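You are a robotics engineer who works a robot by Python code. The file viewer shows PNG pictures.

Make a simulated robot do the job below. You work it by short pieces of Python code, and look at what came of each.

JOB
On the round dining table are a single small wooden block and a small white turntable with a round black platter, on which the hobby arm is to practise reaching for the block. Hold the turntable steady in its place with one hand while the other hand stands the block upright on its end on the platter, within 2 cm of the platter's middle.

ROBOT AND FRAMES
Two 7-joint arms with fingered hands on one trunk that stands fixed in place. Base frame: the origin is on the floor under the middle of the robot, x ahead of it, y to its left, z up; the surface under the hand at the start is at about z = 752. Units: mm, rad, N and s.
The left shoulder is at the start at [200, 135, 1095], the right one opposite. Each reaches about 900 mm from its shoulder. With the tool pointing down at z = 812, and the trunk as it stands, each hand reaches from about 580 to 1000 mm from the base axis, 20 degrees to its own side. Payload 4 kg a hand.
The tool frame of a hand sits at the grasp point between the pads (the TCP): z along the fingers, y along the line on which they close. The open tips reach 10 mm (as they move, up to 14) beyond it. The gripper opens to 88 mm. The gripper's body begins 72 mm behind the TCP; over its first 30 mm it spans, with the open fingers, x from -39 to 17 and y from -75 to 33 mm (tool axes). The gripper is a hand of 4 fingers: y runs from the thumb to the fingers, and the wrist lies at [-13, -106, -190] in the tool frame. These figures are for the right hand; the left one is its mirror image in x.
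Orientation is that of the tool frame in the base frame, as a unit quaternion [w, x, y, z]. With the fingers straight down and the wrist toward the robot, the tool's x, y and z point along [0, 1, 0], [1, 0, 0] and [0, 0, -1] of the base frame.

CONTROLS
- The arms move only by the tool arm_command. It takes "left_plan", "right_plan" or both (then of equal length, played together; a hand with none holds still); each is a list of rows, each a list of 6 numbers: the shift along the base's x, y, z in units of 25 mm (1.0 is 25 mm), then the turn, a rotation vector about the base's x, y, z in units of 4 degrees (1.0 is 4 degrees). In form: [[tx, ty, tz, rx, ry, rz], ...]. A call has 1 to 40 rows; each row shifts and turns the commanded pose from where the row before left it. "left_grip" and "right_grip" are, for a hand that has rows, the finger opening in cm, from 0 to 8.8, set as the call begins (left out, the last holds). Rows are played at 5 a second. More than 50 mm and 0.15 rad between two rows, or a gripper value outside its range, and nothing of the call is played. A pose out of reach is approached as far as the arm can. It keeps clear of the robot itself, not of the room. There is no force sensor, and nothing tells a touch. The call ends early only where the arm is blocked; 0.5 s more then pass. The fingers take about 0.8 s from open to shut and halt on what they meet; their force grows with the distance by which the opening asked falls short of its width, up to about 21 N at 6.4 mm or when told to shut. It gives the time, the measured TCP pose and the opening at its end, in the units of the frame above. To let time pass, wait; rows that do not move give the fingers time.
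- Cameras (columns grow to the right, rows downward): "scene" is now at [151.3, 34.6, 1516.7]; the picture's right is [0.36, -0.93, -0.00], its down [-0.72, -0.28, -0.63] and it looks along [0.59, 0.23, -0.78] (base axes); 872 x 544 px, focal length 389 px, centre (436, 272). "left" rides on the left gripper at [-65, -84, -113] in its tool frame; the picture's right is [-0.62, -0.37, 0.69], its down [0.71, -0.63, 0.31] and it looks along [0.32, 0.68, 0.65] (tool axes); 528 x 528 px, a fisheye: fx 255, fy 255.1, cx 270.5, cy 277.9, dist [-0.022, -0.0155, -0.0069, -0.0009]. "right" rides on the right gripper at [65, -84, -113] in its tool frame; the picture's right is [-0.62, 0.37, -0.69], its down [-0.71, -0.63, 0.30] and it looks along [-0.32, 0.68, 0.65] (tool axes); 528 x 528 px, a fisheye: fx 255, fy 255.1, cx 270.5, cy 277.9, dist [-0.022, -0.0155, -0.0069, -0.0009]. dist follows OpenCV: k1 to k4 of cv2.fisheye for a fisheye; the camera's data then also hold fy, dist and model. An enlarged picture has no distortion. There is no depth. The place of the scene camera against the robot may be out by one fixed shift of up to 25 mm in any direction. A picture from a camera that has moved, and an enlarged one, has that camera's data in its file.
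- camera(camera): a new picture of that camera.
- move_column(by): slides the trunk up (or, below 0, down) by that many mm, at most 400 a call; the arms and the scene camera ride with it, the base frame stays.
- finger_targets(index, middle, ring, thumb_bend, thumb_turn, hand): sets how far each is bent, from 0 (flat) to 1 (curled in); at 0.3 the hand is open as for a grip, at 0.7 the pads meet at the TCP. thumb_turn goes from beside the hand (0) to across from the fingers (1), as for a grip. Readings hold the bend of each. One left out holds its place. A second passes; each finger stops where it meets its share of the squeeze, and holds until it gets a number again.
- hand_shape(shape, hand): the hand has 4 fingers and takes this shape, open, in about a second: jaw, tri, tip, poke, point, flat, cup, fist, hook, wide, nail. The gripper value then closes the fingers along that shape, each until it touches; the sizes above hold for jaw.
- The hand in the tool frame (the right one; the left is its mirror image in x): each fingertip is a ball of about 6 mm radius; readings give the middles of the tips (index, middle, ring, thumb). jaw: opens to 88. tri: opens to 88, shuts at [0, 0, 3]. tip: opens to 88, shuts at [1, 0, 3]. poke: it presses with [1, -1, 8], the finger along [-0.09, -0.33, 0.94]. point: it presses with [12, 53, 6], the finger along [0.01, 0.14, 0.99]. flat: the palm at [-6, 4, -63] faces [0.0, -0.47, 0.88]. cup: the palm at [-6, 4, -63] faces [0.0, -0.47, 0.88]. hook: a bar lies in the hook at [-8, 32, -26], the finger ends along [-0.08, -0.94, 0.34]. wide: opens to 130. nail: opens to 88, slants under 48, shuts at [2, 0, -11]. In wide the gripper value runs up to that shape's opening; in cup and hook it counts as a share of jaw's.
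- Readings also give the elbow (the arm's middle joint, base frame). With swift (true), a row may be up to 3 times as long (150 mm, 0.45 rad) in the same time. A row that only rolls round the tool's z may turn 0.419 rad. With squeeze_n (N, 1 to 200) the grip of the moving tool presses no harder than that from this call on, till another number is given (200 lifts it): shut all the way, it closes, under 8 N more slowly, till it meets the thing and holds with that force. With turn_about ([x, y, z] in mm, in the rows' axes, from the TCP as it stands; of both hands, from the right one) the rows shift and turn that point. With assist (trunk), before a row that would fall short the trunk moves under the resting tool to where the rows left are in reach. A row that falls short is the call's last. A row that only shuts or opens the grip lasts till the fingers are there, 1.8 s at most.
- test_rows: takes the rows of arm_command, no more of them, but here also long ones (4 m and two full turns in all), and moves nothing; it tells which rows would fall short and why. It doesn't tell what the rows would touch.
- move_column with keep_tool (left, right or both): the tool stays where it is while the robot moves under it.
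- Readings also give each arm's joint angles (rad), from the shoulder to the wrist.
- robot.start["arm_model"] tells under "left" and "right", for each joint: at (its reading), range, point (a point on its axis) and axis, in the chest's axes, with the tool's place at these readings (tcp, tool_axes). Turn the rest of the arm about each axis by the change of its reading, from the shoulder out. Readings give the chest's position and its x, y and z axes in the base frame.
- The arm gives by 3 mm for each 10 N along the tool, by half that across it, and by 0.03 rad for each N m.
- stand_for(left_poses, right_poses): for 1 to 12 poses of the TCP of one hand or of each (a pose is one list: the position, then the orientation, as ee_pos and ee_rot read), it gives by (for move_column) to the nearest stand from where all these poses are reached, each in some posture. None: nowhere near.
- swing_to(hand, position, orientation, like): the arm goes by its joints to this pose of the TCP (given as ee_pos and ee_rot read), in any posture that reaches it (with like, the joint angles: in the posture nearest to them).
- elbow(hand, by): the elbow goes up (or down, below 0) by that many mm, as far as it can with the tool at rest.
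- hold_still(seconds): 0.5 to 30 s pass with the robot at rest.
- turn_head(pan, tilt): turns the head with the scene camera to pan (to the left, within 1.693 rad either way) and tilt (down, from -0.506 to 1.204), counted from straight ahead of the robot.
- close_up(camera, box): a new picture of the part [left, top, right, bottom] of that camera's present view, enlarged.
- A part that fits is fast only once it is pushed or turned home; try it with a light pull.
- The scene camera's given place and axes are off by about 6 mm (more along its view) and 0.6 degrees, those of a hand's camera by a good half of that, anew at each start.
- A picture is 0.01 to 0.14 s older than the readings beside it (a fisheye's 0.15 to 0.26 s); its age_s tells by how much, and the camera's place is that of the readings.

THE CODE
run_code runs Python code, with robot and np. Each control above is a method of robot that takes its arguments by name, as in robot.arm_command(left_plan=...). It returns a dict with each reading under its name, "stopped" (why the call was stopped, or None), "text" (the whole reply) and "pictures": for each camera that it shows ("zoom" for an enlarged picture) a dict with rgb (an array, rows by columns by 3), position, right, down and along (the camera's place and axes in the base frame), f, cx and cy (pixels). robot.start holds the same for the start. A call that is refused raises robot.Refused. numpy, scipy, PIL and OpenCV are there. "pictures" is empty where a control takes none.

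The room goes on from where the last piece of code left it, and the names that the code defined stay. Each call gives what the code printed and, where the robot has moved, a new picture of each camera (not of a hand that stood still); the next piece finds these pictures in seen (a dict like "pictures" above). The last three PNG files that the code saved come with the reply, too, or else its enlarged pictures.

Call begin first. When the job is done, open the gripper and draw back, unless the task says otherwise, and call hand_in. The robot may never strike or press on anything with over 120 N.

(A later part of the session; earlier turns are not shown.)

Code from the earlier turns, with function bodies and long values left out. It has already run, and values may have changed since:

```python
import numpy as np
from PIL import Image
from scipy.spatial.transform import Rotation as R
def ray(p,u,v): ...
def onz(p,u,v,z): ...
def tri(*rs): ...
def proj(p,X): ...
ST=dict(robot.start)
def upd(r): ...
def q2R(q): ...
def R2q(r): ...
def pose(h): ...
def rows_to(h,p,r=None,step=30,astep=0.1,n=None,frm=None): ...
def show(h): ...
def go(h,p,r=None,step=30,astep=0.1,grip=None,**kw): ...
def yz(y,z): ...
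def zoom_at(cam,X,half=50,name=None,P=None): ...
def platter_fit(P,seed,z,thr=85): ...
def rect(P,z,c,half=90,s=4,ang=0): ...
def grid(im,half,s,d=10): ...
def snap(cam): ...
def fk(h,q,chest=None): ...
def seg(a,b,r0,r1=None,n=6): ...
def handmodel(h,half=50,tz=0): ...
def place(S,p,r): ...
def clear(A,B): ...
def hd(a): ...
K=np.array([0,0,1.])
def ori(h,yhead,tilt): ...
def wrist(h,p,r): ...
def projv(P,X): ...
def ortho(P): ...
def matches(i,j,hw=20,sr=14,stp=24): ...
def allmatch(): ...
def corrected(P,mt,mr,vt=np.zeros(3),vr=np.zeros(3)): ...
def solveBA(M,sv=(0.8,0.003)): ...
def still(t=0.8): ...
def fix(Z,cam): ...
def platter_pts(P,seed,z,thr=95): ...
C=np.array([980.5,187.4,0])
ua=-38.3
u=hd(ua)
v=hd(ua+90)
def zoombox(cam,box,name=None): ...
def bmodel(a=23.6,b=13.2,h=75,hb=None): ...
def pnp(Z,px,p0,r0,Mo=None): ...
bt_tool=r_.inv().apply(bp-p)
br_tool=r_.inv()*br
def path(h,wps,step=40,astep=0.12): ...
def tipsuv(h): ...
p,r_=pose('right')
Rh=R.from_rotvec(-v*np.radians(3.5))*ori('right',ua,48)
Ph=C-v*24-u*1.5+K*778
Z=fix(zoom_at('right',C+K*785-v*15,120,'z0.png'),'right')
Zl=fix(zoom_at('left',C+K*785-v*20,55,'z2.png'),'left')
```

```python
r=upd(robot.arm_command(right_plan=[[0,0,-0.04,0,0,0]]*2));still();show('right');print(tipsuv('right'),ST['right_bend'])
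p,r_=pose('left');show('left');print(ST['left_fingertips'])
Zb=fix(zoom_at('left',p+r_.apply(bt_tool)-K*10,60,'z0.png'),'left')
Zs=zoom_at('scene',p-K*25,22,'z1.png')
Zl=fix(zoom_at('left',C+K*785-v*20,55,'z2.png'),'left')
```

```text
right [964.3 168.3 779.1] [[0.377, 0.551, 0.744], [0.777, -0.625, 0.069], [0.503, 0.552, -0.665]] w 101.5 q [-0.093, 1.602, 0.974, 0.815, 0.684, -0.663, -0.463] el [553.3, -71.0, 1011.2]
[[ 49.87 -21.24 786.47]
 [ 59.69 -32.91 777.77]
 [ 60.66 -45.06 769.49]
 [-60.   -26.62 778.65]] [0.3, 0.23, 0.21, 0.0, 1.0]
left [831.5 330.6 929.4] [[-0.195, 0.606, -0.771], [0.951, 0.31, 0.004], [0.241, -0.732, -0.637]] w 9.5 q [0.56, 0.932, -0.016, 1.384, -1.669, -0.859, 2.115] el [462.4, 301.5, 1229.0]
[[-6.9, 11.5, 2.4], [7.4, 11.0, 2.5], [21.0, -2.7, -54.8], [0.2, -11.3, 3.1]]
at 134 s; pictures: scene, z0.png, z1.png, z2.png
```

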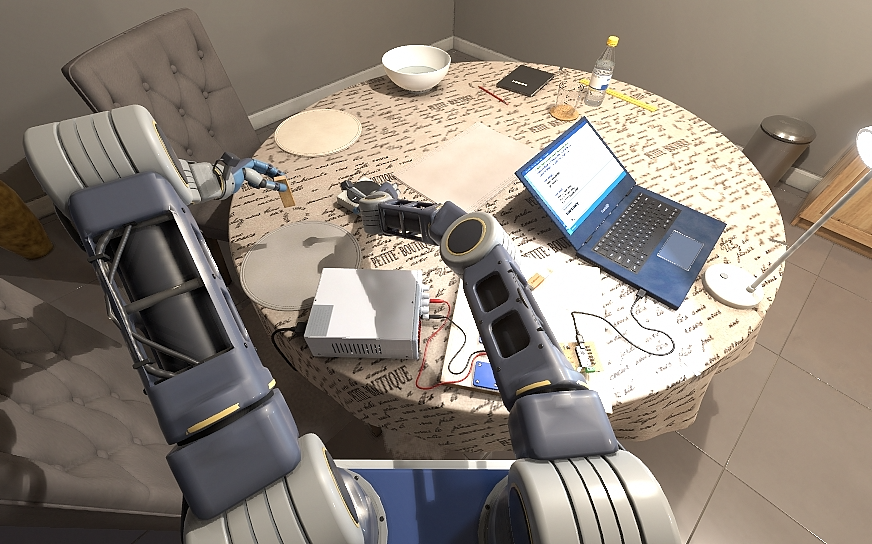

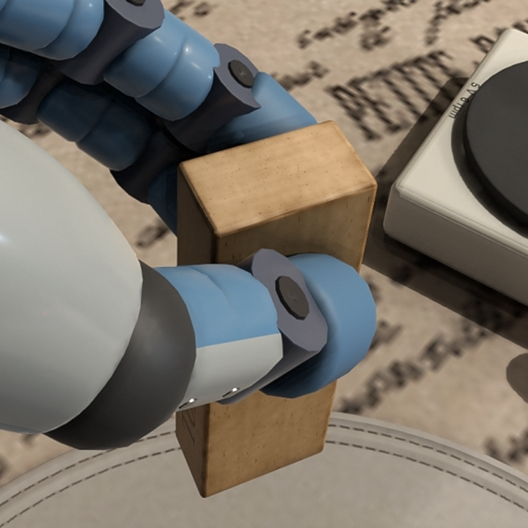

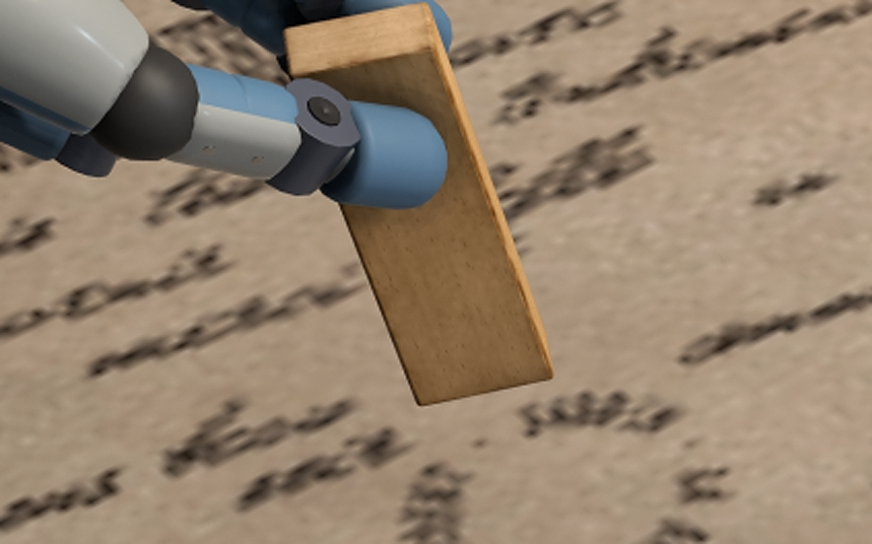

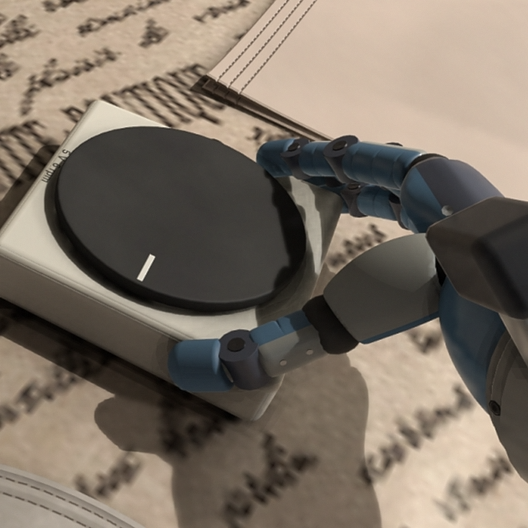

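```python
p,r_=pose('left')
bp,br=pnp(Zb,[(333,120),(376,183),(215,236),(179,164),(205,498),(323,451),(176,437)],p+r_.apply(bt_tool),r_*br_tool)
bt_tool=r_.inv().apply(bp-p);br_tool=r_.inv()*br;print(bt_tool)
# scene check of tilt
pnp(Zs,[(427,3),(433,46),(290,76),(285,30),(421,405),(552,378),None],bp,br)
def upright(r0):
    a=(r0*br_tool).apply([0,0,1]);w=np.cross(a,K);return R.from_rotvec(w/np.linalg.norm(w)*np.arcsin(np.linalg.norm(w)))*r0
Rp=upright(ori('left',17,50));bb_tool=bt_tool+br_tool.apply([0,0,-75])
Pp=C+K*786.5-Rp.apply(bb_tool);print(Pp,Rp.as_matrix().T)
A=place(handmodel('right',58,-4),*pose('right'))
w1=Pp+K*50+np.array([-25,70,0])
p0=pose('left')[0]
print([round(clear(A,place(handmodel('left',15,2),p0+(w1-p0)*t,Rp))[0]) for t in np.linspace(0,1,6)],[round(clear(A,place(handmodel('left',15,2),Pp+K*h,Rp))[0]) for h in(50,35,20,0)])
print(robot.test_rows(left_plan=path('left',[(w1,Rp),(Pp+K*35,Rp),(Pp,Rp)],20))['text'])
```

```text
top [832.02 326.83 943.74] bottom [832.7  326.3  868.74] tilt deg [-0.51  0.41] res 2.1
[-13.44  -0.62  -6.25]
top [838.58 332.54 951.08] bottom [839.28 333.07 876.09] tilt deg [-0.53 -0.4 ] res 1.8
[979.92 191.28 847.19] [[-0.19  0.62 -0.76]
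 [ 0.96  0.29 -0.  ]
 [ 0.22 -0.73 -0.64]]
[108, 87, 72, 63, 62, 69] [47, 41, 35, 29]
every row is in reach
left fingertips at the last pose, as now bent (base frame): [[992.0, 187.0, 851.0], [989.0, 196.0, 840.0], [960.0, 243.0, 867.0], [969.0, 185.0, 846.0]]
at 134 s; pictures: scene
```

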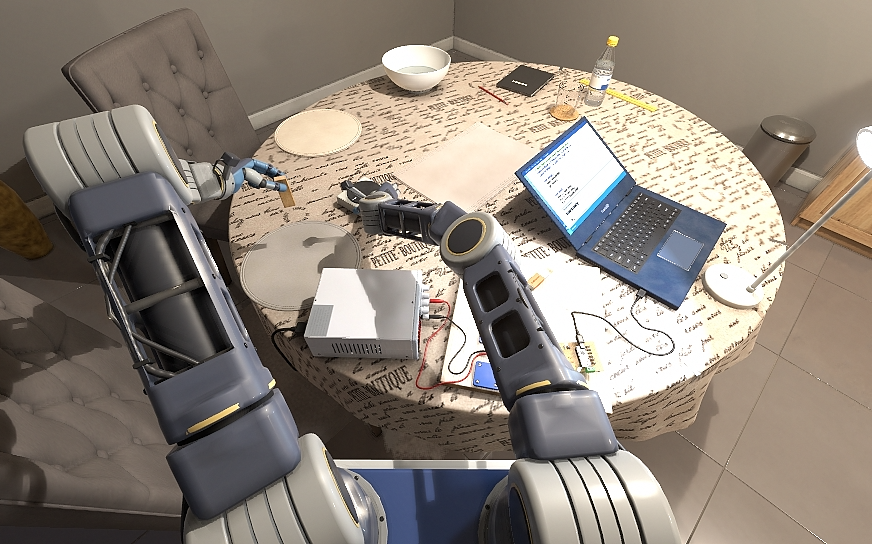

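```python
r=go('left',w1,Rp,step=18)
r=go('left',Pp+K*30,Rp,step=12);still();show('left');show('right');print(tipsuv('right'))
Z=fix(zoom_at('right',C+K*835,120,'z0.png'),'right')
Zs=zoom_at('scene',C+K*850+[-60,0,0],45,'z1.png')
Zl=fix(zoom_at('left',C+K*830,85,'z2.png'),'left')
```

```text
left [955.3 260.3 897.4] [[-0.196, 0.613, -0.765], [0.955, 0.296, -0.007], [0.222, -0.732, -0.644]] w 9.4 q [0.339, 1.243, -0.098, 0.812, -1.778, -0.791, 2.515] el [532.3, 259.1, 1128.0]
left [978.7 190.8 876.4] [[-0.191, 0.616, -0.764], [0.957, 0.291, -0.006], [0.219, -0.732, -0.645]] w 8.9 q [0.234, 1.286, -0.094, 0.78, -1.745, -0.7, 2.536] el [547.0, 222.7, 1112.0]
left [978.6 190.8 876.4] [[-0.191, 0.616, -0.764], [0.957, 0.291, -0.006], [0.219, -0.732, -0.645]] w 8.9 q [0.234, 1.286, -0.094, 0.78, -1.745, -0.7, 2.536] el [547.0, 222.7, 1112.0]
right [964.3 169.1 779. ] [[0.375, 0.551, 0.746], [0.78, -0.622, 0.067], [0.501, 0.557, -0.663]] w 101.1 q [-0.094, 1.602, 0.974, 0.817, 0.682, -0.663, -0.463] el [553.6, -69.4, 1014.7]
[[ 49.59 -19.95 786.05]
 [ 59.23 -31.99 777.54]
 [ 61.07 -43.89 770.3 ]
 [-59.49 -26.28 778.72]]
at 140 s; pictures: scene, left, z0.png, z1.png, z2.png
```

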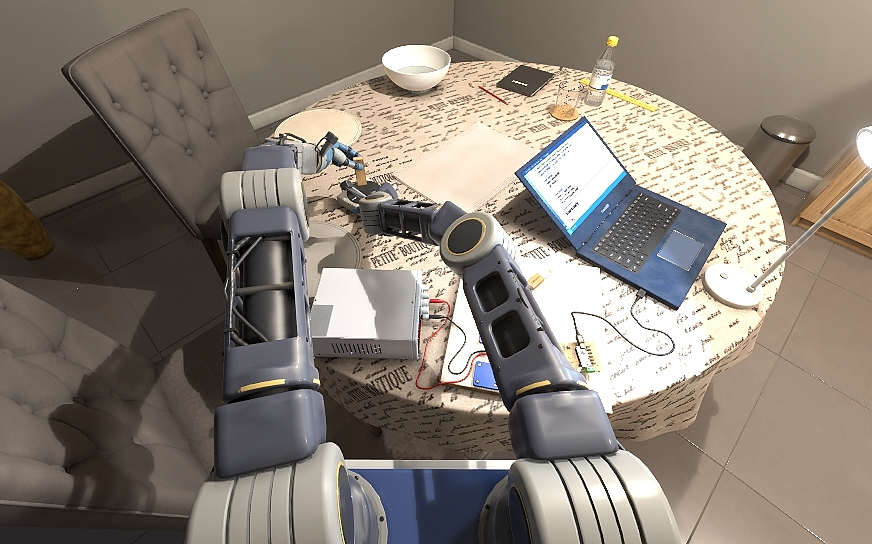

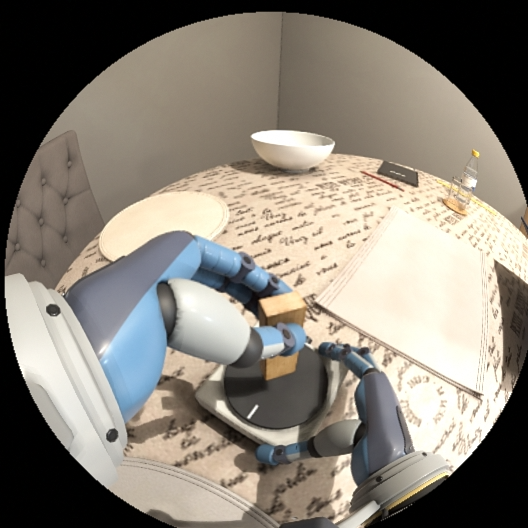

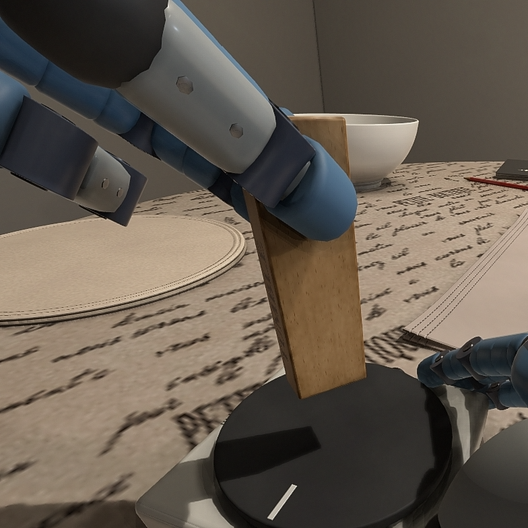

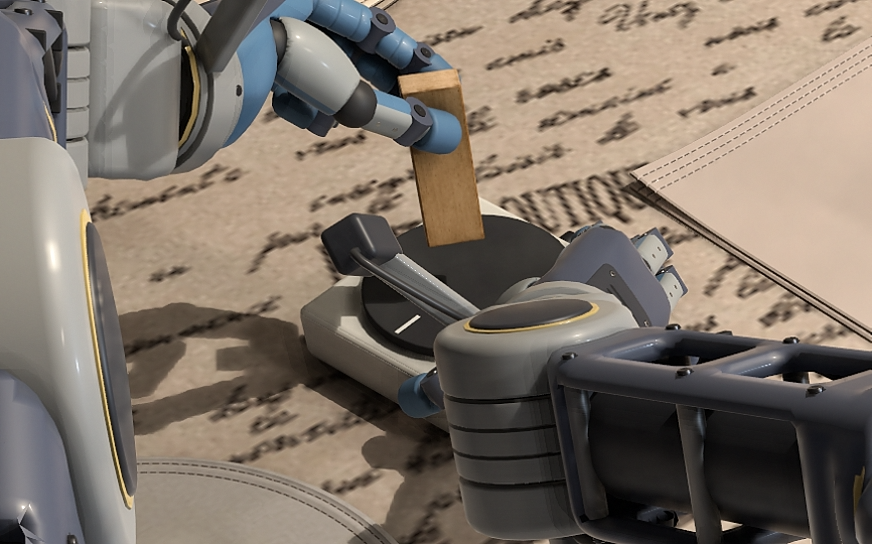

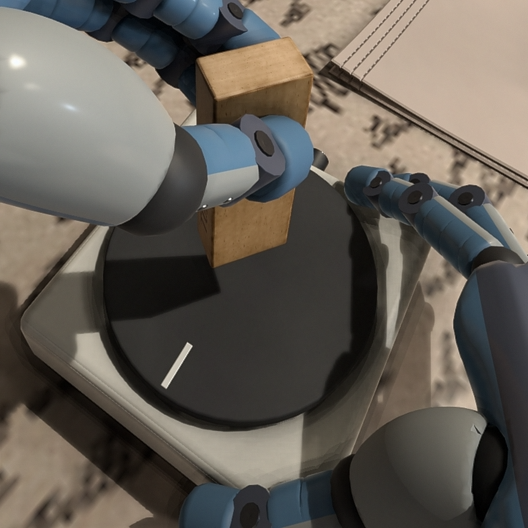

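```python
p,r_=pose('left')
print(tri(ray(Z,301,399),ray(Zl,215,268)),tri(ray(Z,366,377),ray(Zl,287,242)),tri(ray(Z,346,118),ray(Zl,314,75)))
bp,br=pnp(Zl,[(290,37),(314,75),(215,100),(196,58),(215,268),(287,242),(200,238)],p+r_.apply(bt_tool),r_*br_tool)
print('mark',tri(ray(Z,270,519),ray(Zl,164,387)),tri(ray(Z,294,485),ray(Zl,190,344)))
bot=bp+br.apply([0,0,-75])
tgt=p+(C+K*792-bot)
r=go('left',tgt,None,step=6);still();show('left');show('right')
Z=fix(zoom_at('right',C+K*800,60,'z0.png'),'right')
Zl=fix(zoom_at('left',C+K*830,70,'z2.png'),'left')
```

```text
(array([970.67, 197.8 , 813.17]), [0.5, 0.5]) (array([977.67, 174.31, 812.52]), [0.3, 0.3]) (array([979.85, 175.18, 890.07]), [0.3, 0.3])
top [981.91 189.16 891.55] bottom [977.75 188.08 816.67] tilt deg [3.18 0.83] res 5.9
mark (array([948.67, 214.45, 782.06]), [0.6, 0.6]) (array([960.25, 205.91, 782.33]), [0.5, 0.5])
left [982.1 190.9 853.3] [[-0.191, 0.616, -0.764], [0.957, 0.291, -0.006], [0.219, -0.732, -0.645]] w 8.9 q [0.232, 1.353, -0.098, 0.716, -1.738, -0.696, 2.536] el [547.5, 220.5, 1088.2]
left [982.3 191.2 853. ] [[-0.191, 0.616, -0.764], [0.957, 0.291, -0.006], [0.219, -0.732, -0.645]] w 8.9 q [0.232, 1.356, -0.098, 0.712, -1.74, -0.696, 2.536] el [548.4, 220.7, 1086.7]
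right [964.6 168.8 778.9] [[0.375, 0.551, 0.746], [0.78, -0.622, 0.067], [0.501, 0.557, -0.663]] w 103.0 q [-0.094, 1.602, 0.974, 0.815, 0.684, -0.661, -0.463] el [553.6, -69.4, 1014.7]
at 142 s; pictures: scene, left, z0.png, z2.png
```

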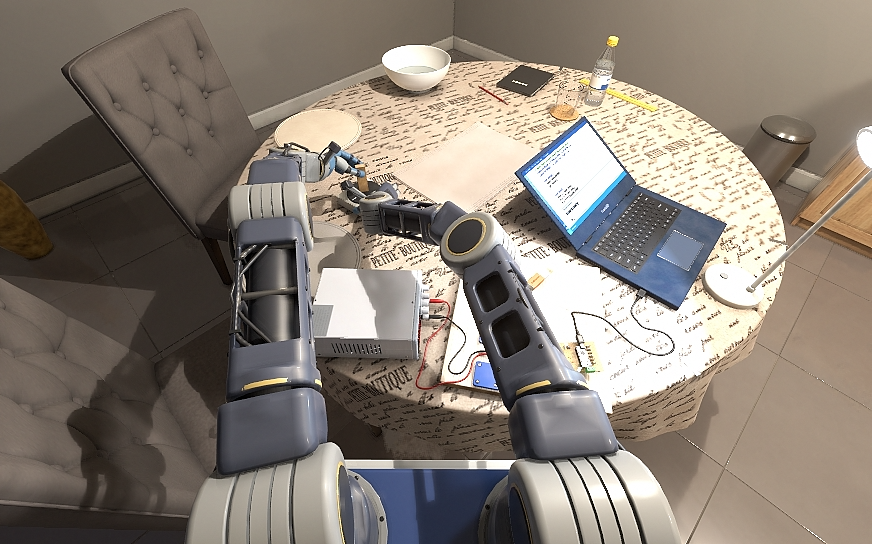

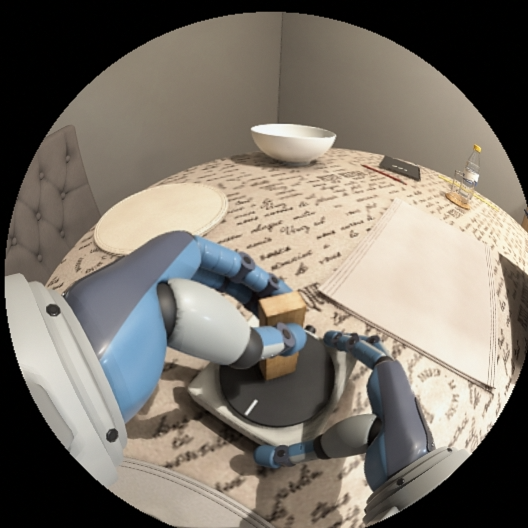

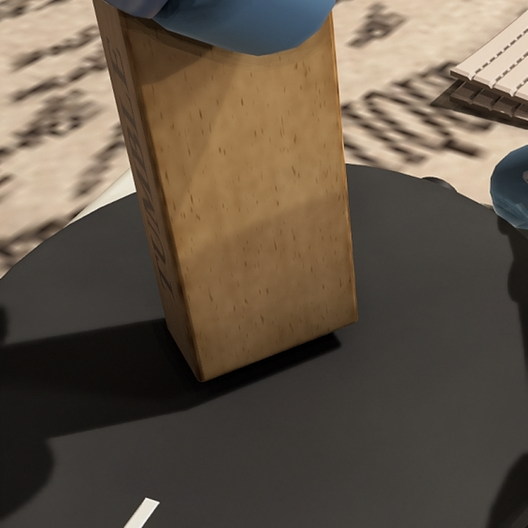

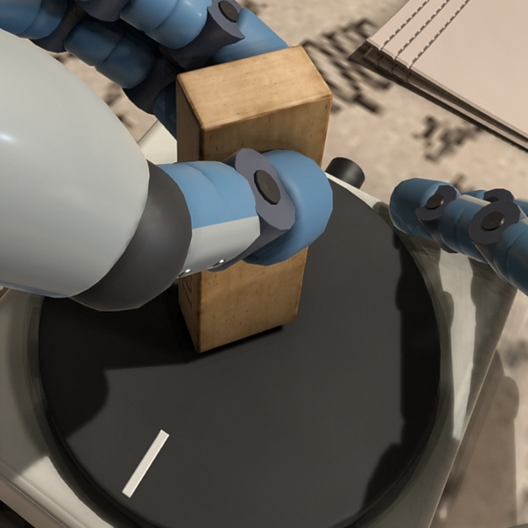

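```python
p,r_=pose('left')
bp,br=pnp(Zl,[(301,45),(332,96),(202,131),(176,76),(200,353),(297,320),(179,307)],p+r_.apply(bt_tool),r_*br_tool)
a=tri(ray(Z,202,382),ray(Zl,200,353));b=tri(ray(Z,357,321),ray(Zl,297,320));m=tri(ray(Z,153,500),ray(Zl,165,432))
print(a,b,m)
r=upd(robot.arm_command(left_plan=[[0,0,-0.04,0,0,0]]*4));still();show('left')
Z=fix(zoom_at('right',C+K*790,40,'z0.png'),'right')
```

```text
top [984.45 188.03 866.76] bottom [980.78 187.15 791.86] tilt deg [2.81 0.67] res 3.4
(array([972.41, 197.87, 790.07]), [1.4, 1.4]) (array([978.85, 174.63, 789.62]), [1.3, 1.3]) (array([958.05, 206.27, 785.13]), [1.3, 1.3])
left [983.  192.7 848.7] [[-0.191, 0.616, -0.764], [0.957, 0.291, -0.006], [0.219, -0.732, -0.645]] w 7.6 q [0.234, 1.363, -0.098, 0.705, -1.738, -0.696, 2.534] el [548.2, 222.2, 1085.0]
at 144 s; pictures: scene, left, z0.png
```

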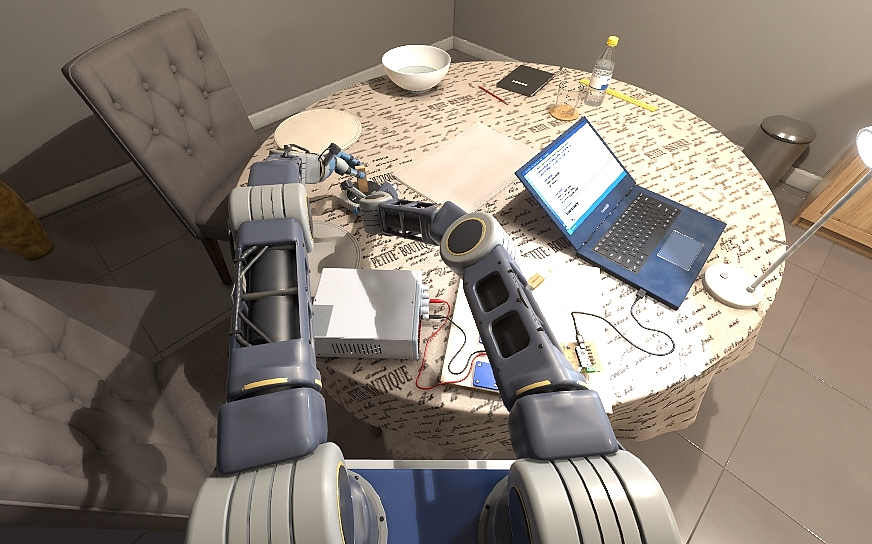

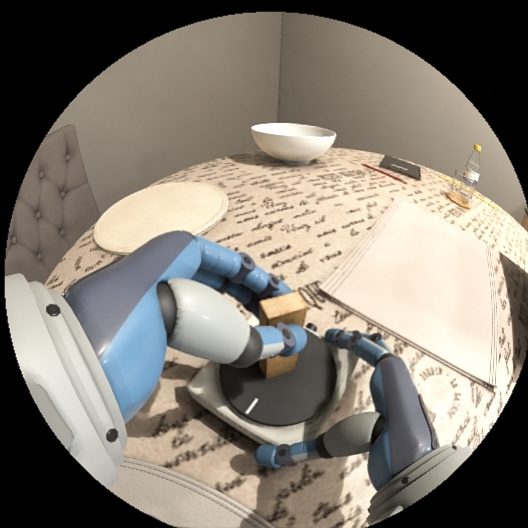

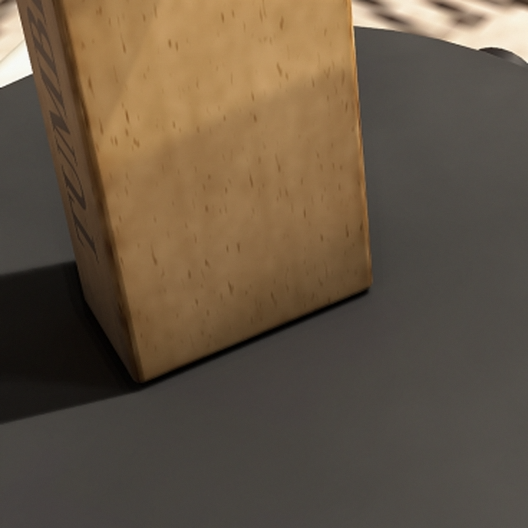

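```python
r=upd(robot.arm_command(left_plan=[[0,0,0,0.3/4/2,-2.0/4/2,0]]*2,turn_about=[-2,-4,-62]))
r=upd(robot.arm_command(left_plan=[[0,0,-0.03,0,0,0]]*2));still();show('left');show('right');print(tipsuv('right'),ST['right_bend'])
Z=fix(zoom_at('right',C+K*790,40,'z0.png'),'right')
Zl=fix(zoom_at('left',C+K*830,70,'z2.png'),'left')
Zs=zoom_at('scene',C+K*850+[-60,0,0],40,'z1.png')
```

```text
left [980.1 191.8 848.4] [[-0.162, 0.62, -0.767], [0.956, 0.292, 0.034], [0.245, -0.728, -0.64]] w 7.7 q [0.25, 1.34, -0.047, 0.773, -1.676, -0.665, 2.4] el [548.4, 226.5, 1096.6]
right [965.3 167.6 779.1] [[0.373, 0.554, 0.744], [0.78, -0.621, 0.071], [0.502, 0.554, -0.664]] w 101.9 q [-0.093, 1.602, 0.974, 0.815, 0.682, -0.661, -0.461] el [553.6, -69.4, 1014.7]
[[ 50.65 -19.23 786.79]
 [ 60.81 -31.3  777.18]
 [ 62.86 -44.64 770.18]
 [-60.99 -27.48 778.68]] [0.28, 0.23, 0.21, 0.0, 1.0]
at 147 s; pictures: scene, z0.png, z2.png, z1.png
```

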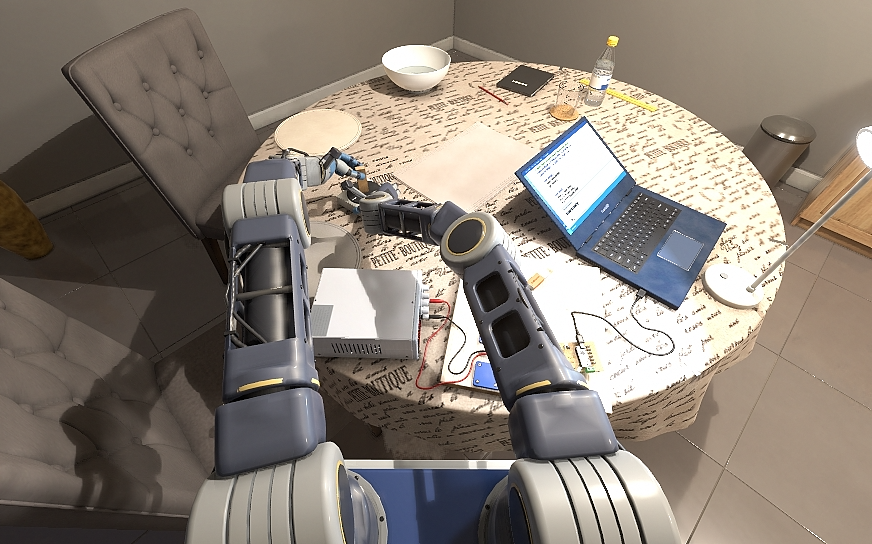

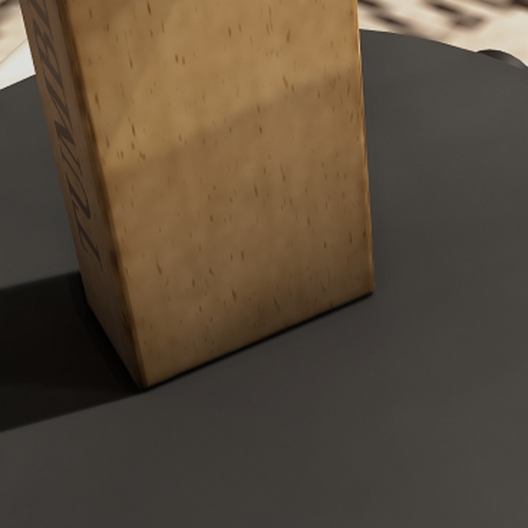

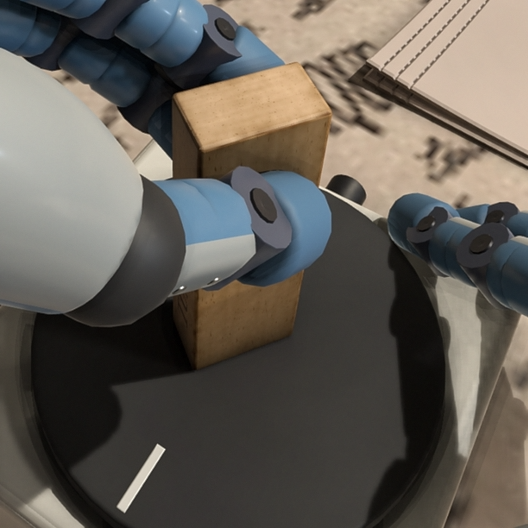

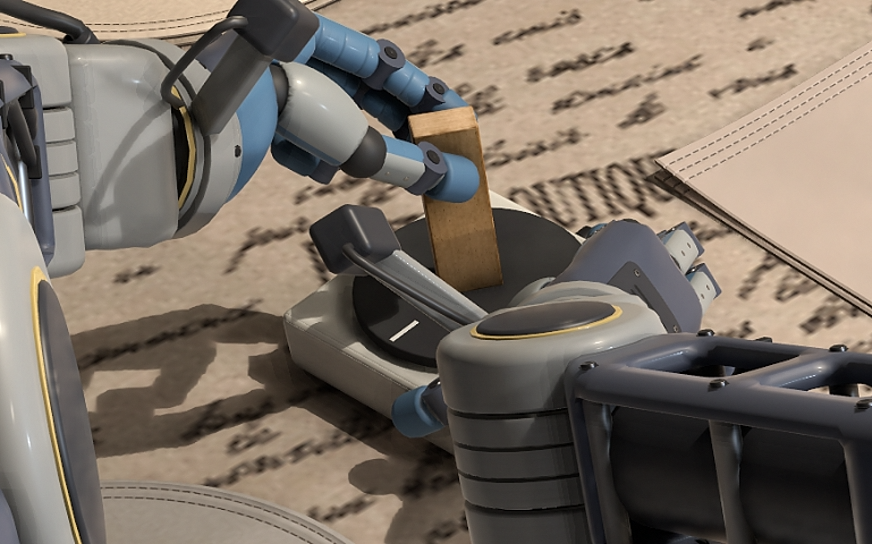

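```python
r=upd(robot.arm_command(left_plan=[[0]*6]*4,left_grip=1.8));still(0.6);print(ST['left_width'],ST['left_fingertips'])
r=upd(robot.arm_command(left_plan=[[0]*6]*4,left_grip=4.5));still(1.0);show('left');show('right');print(ST['left_fingertips'])
Z=fix(zoom_at('right',C+K*825,95,'z0.png'),'right')
Zl=fix(zoom_at('left',C+K*830,70,'z2.png'),'left')
```

```text
16.4 [[-7.1, 15.5, 4.3], [7.3, 15.4, 2.8], [21.4, -5.9, -46.5], [-0.6, -16.1, 2.9]]
left [980.2 190.3 847.3] [[-0.16, 0.622, -0.767], [0.957, 0.289, 0.034], [0.243, -0.728, -0.641]] w 43.1 q [0.25, 1.342, -0.045, 0.775, -1.674, -0.663, 2.398] el [544.3, 226.2, 1090.8]
right [965.3 167.7 778.9] [[0.373, 0.551, 0.746], [0.78, -0.623, 0.07], [0.503, 0.556, -0.662]] w 101.8 q [-0.093, 1.602, 0.974, 0.815, 0.682, -0.661, -0.461] el [553.6, -69.4, 1014.7]
[[-7.9, 27.7, 3.8], [6.9, 29.4, 2.9], [21.4, -5.9, -46.5], [-0.6, -29.4, 3.4]]
at 151 s; pictures: scene, left, z0.png, z2.png
```

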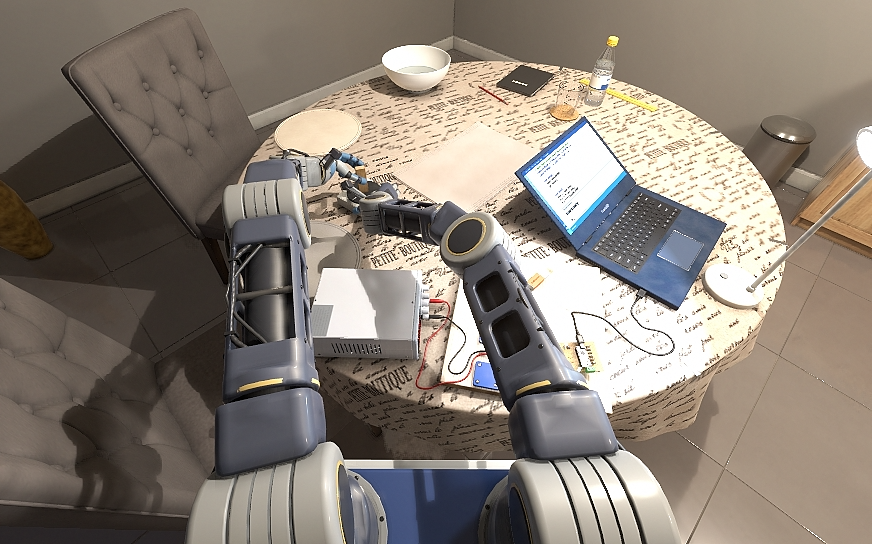

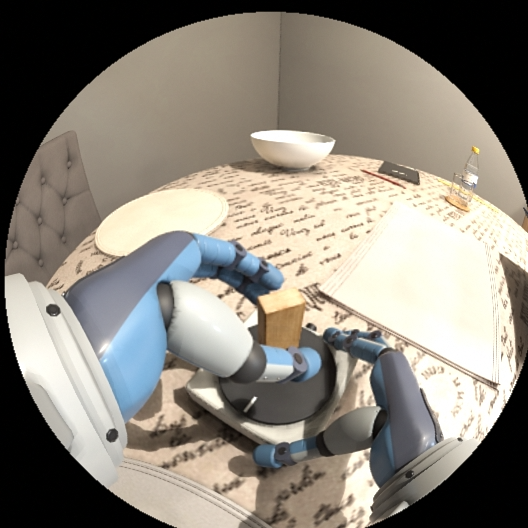

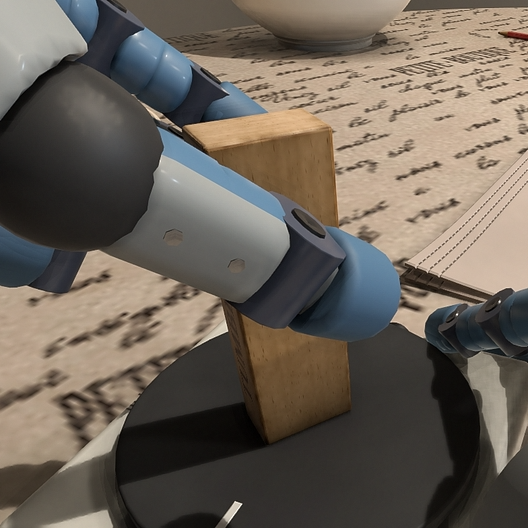

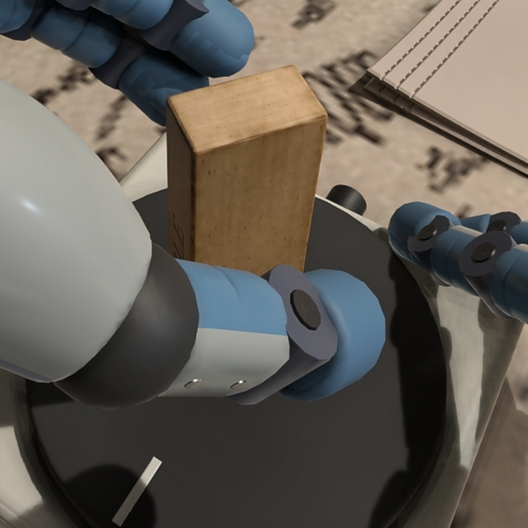

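```python
p,r_=pose('left')
r=go('left',p-r_.apply([0,0,1])*70+K*10,None,step=9)
r=go('left',[840,330,950],ori('left',18,50),step=22);still();show('right')
Z=fix(zoom_at('right',C+K*825,100,'z0.png'),'right')
Zl=fix(zoom_at('left',C+K*810,60,'z2.png'),'left')
```

```text
left [963.  241.9 902.1] [[-0.16, 0.622, -0.767], [0.957, 0.289, 0.034], [0.243, -0.728, -0.641]] w 43.1 q [0.326, 1.227, -0.059, 0.84, -1.751, -0.75, 2.454] el [533.1, 250.6, 1130.6]
left [839.  330.7 949.4] [[-0.201, 0.608, -0.768], [0.95, 0.312, -0.001], [0.239, -0.73, -0.641]] w 43.5 q [0.543, 0.909, -0.033, 1.347, -1.709, -0.864, 2.194] el [461.6, 294.9, 1237.5]
right [965.2 168.  778.9] [[0.373, 0.553, 0.745], [0.781, -0.621, 0.07], [0.501, 0.556, -0.664]] w 101.8 q [-0.087, 1.607, 1.0, 0.817, 0.674, -0.67, -0.478] el [552.2, -71.7, 1012.7]
at 157 s; pictures: scene, left, z0.png, z2.png
```

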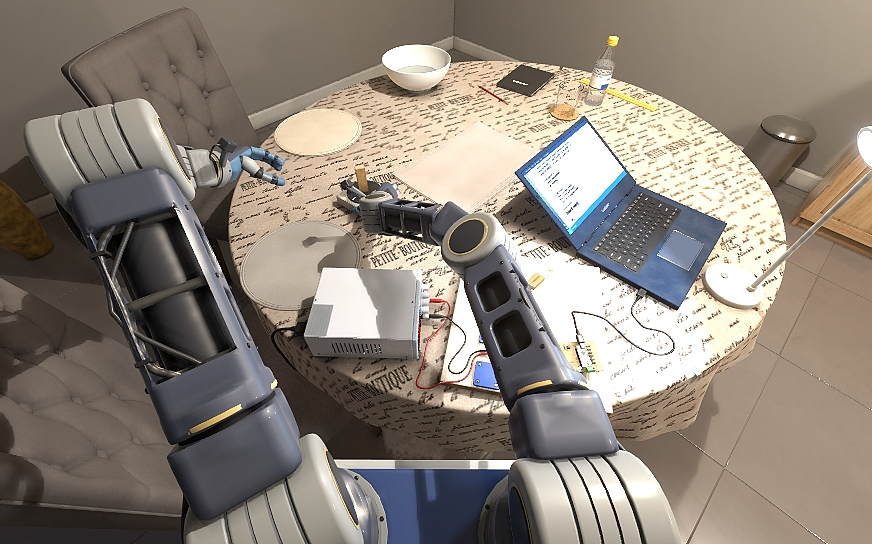

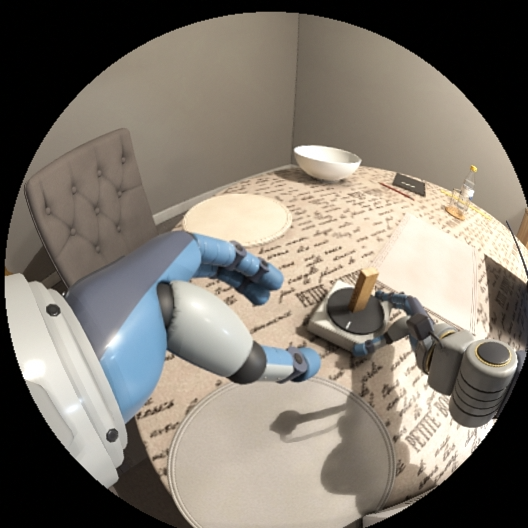

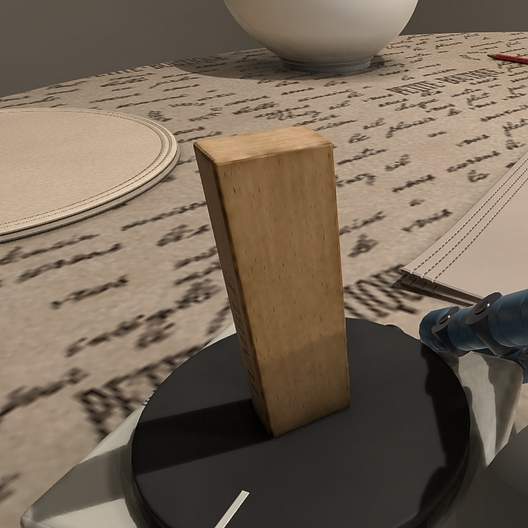

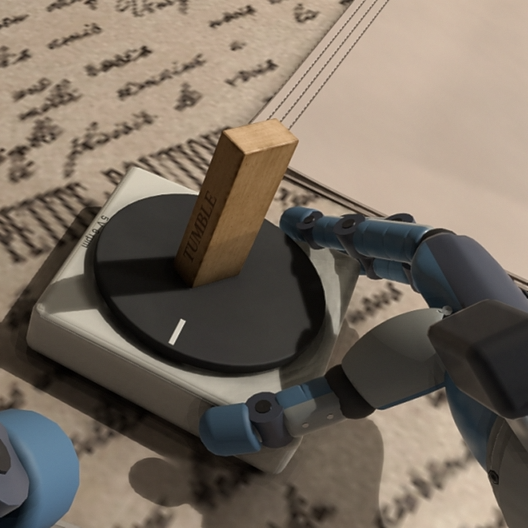

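```python
r=upd(robot.arm_command(right_plan=[[0,0,0.05,0,0,0]]*2))
r=upd(robot.arm_command(right_plan=[[0,0,0.04,0,0,0]]*3,right_grip=11.6));still(0.5)
r=upd(robot.arm_command(right_plan=[[0,0,0.08,0,0,0]]*3,right_grip=13));still(0.5);show('right');print(tipsuv('right'))
p,r_=pose('right')
r=go('right',p+K*25-v*20,None,step=6)
r=go('right',p+K*70-v*80,None,step=15);still()
Z=fix(zoom_at('right',C+K*815,75,'z0.png'),'right')
Zl=fix(zoom_at('left',C+K*810,60,'z2.png'),'left')
```

```text
right [965.6 170.3 789.2] [[0.379, 0.551, 0.743], [0.781, -0.622, 0.063], [0.497, 0.556, -0.666]] w 129.4 q [-0.084, 1.59, 1.002, 0.829, 0.7, -0.672, -0.497] el [559.2, -70.3, 1019.2]
[[ 67.8  -29.04 805.23]
 [ 69.21 -37.68 793.56]
 [ 69.46 -49.14 785.57]
 [-72.72 -32.43 792.91]]
right [951.  155.  813.1] [[0.379, 0.549, 0.745], [0.781, -0.622, 0.061], [0.497, 0.558, -0.665]] w 129.4 q [0.005, 1.504, 1.002, 1.026, 0.674, -0.74, -0.435] el [558.5, -107.0, 1048.6]
right [916.9 107.4 858. ] [[0.378, 0.551, 0.744], [0.781, -0.621, 0.064], [0.497, 0.557, -0.665]] w 129.4 q [0.197, 1.368, 1.038, 1.377, 0.627, -0.843, -0.354] el [554.5, -173.9, 1103.9]
at 164 s; pictures: scene, right, z0.png, z2.png
```

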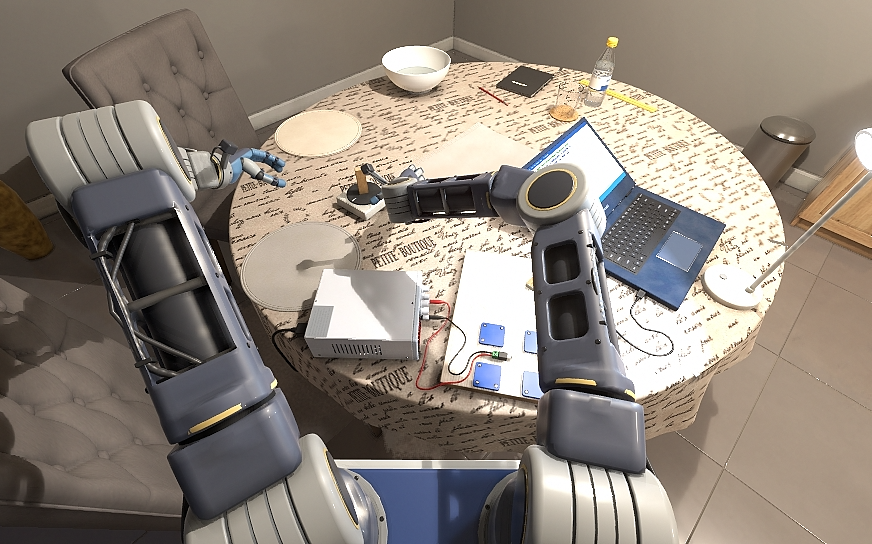

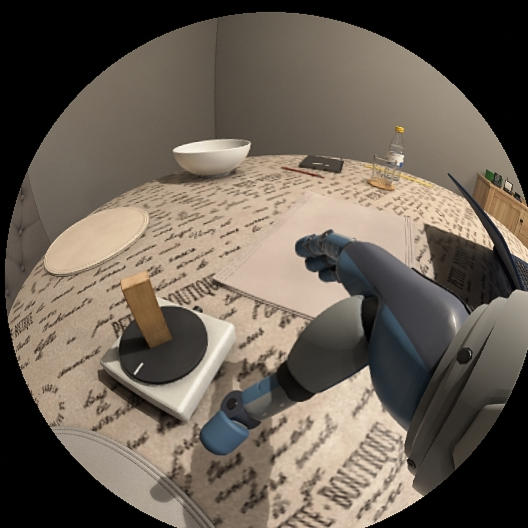

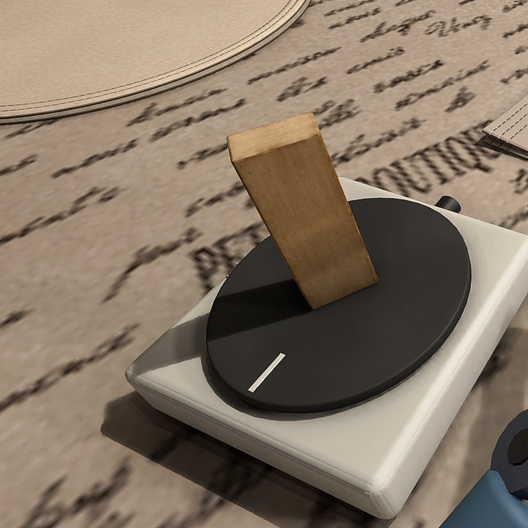

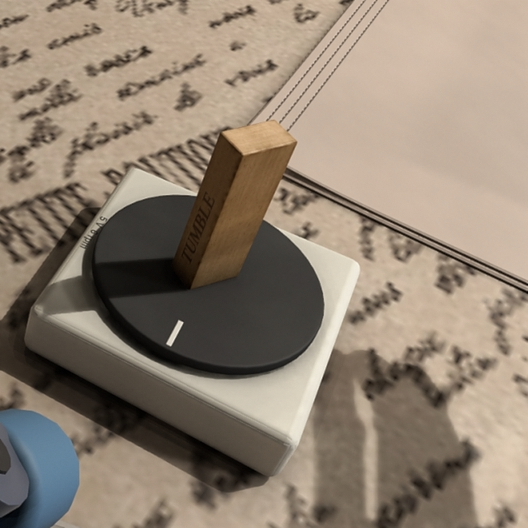

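```python
Image.fromarray(np.hstack([grid(rect(P,786,C,70,3.5,np.radians(ua)),70,3.5) for P in(Z,Zl)])).save('z0.png')
a=onz(Zl,174,268,786);b=onz(Zl,191,290,786);c=onz(Zl,239,277,786)
ctr=(a+c)/2;print('block foot centre',ctr,'offset',np.linalg.norm((ctr-C)[:2]))
r=go('right',[760,-90,980],ori('right',-25,20),step=28,grip=8.8)
r=go('left',[760,360,990],ori('left',12,30),step=25,grip=8.8)
still(3)
Zs=zoom_at('scene',C+K*800,35,'z1.png')
r=upd(robot.turn_head(pan=0.15,tilt=0.887))
```

```text
block foot centre [983.03 186.44 786.  ] offset 2.706485963070308
right [760.6 -91.9 983.9] [[0.399, 0.852, 0.339], [0.906, -0.423, -0.004], [0.14, 0.309, -0.941]] w 89.3 q [0.742, 0.682, 1.066, 1.95, 1.496, -0.567, -1.208] el [399.8, -273.2, 1317.4]
left [760.4 357.5 990. ] [[-0.179, 0.851, -0.494], [0.978, 0.207, 0.002], [0.104, -0.483, -0.87]] w 81.6 q [0.49, 0.668, -0.183, 1.548, -1.941, -0.826, 2.093] el [417.9, 262.0, 1311.2]
at 173 s; pictures: scene, right, left, z0.png, z1.png
```

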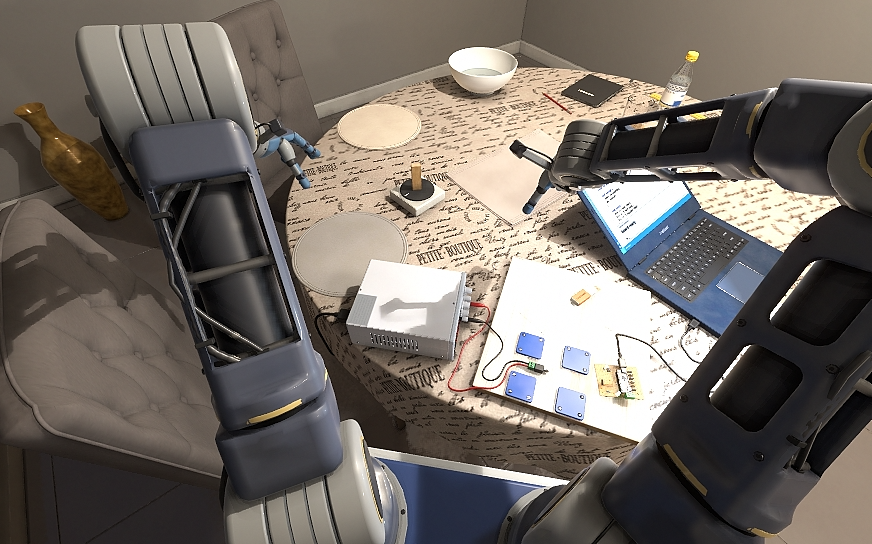

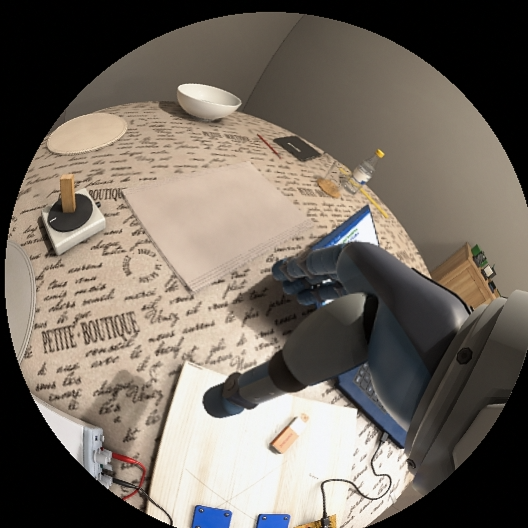

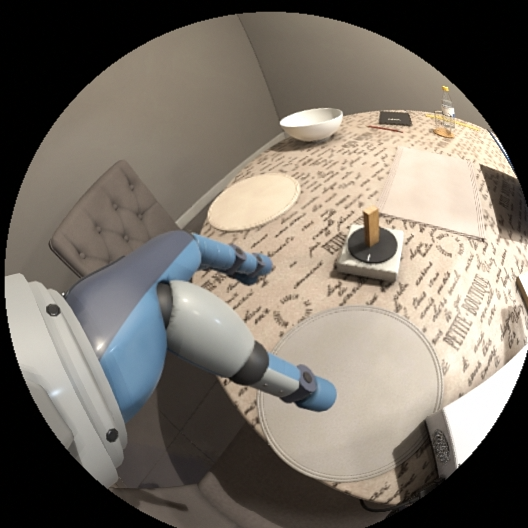

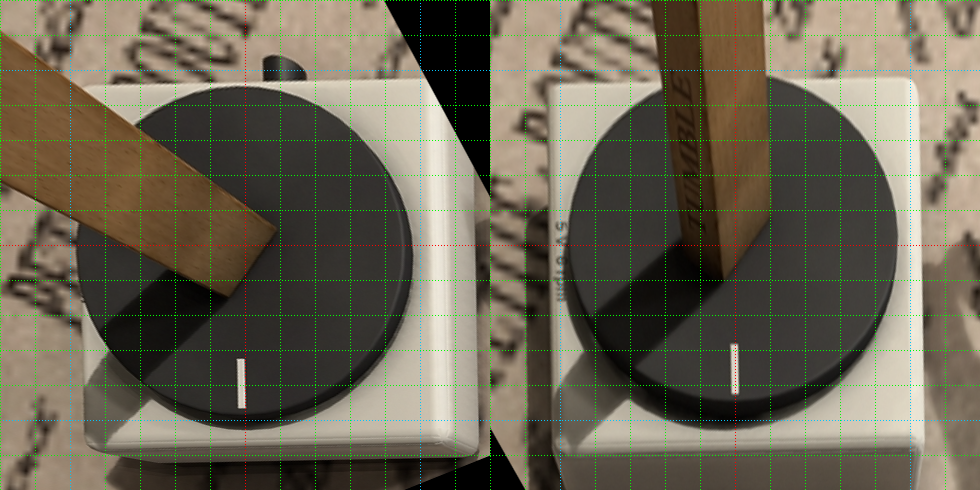

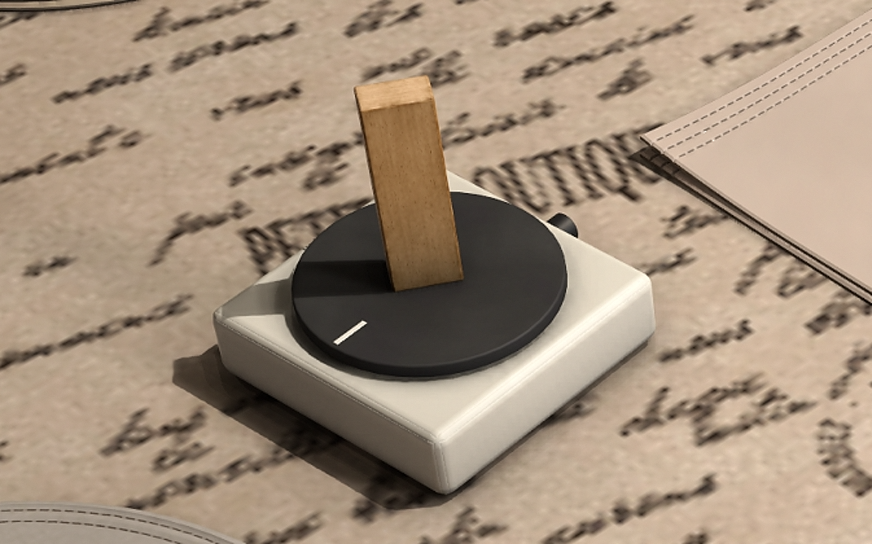

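Request:
hand_in()

```text
Handed in.
```

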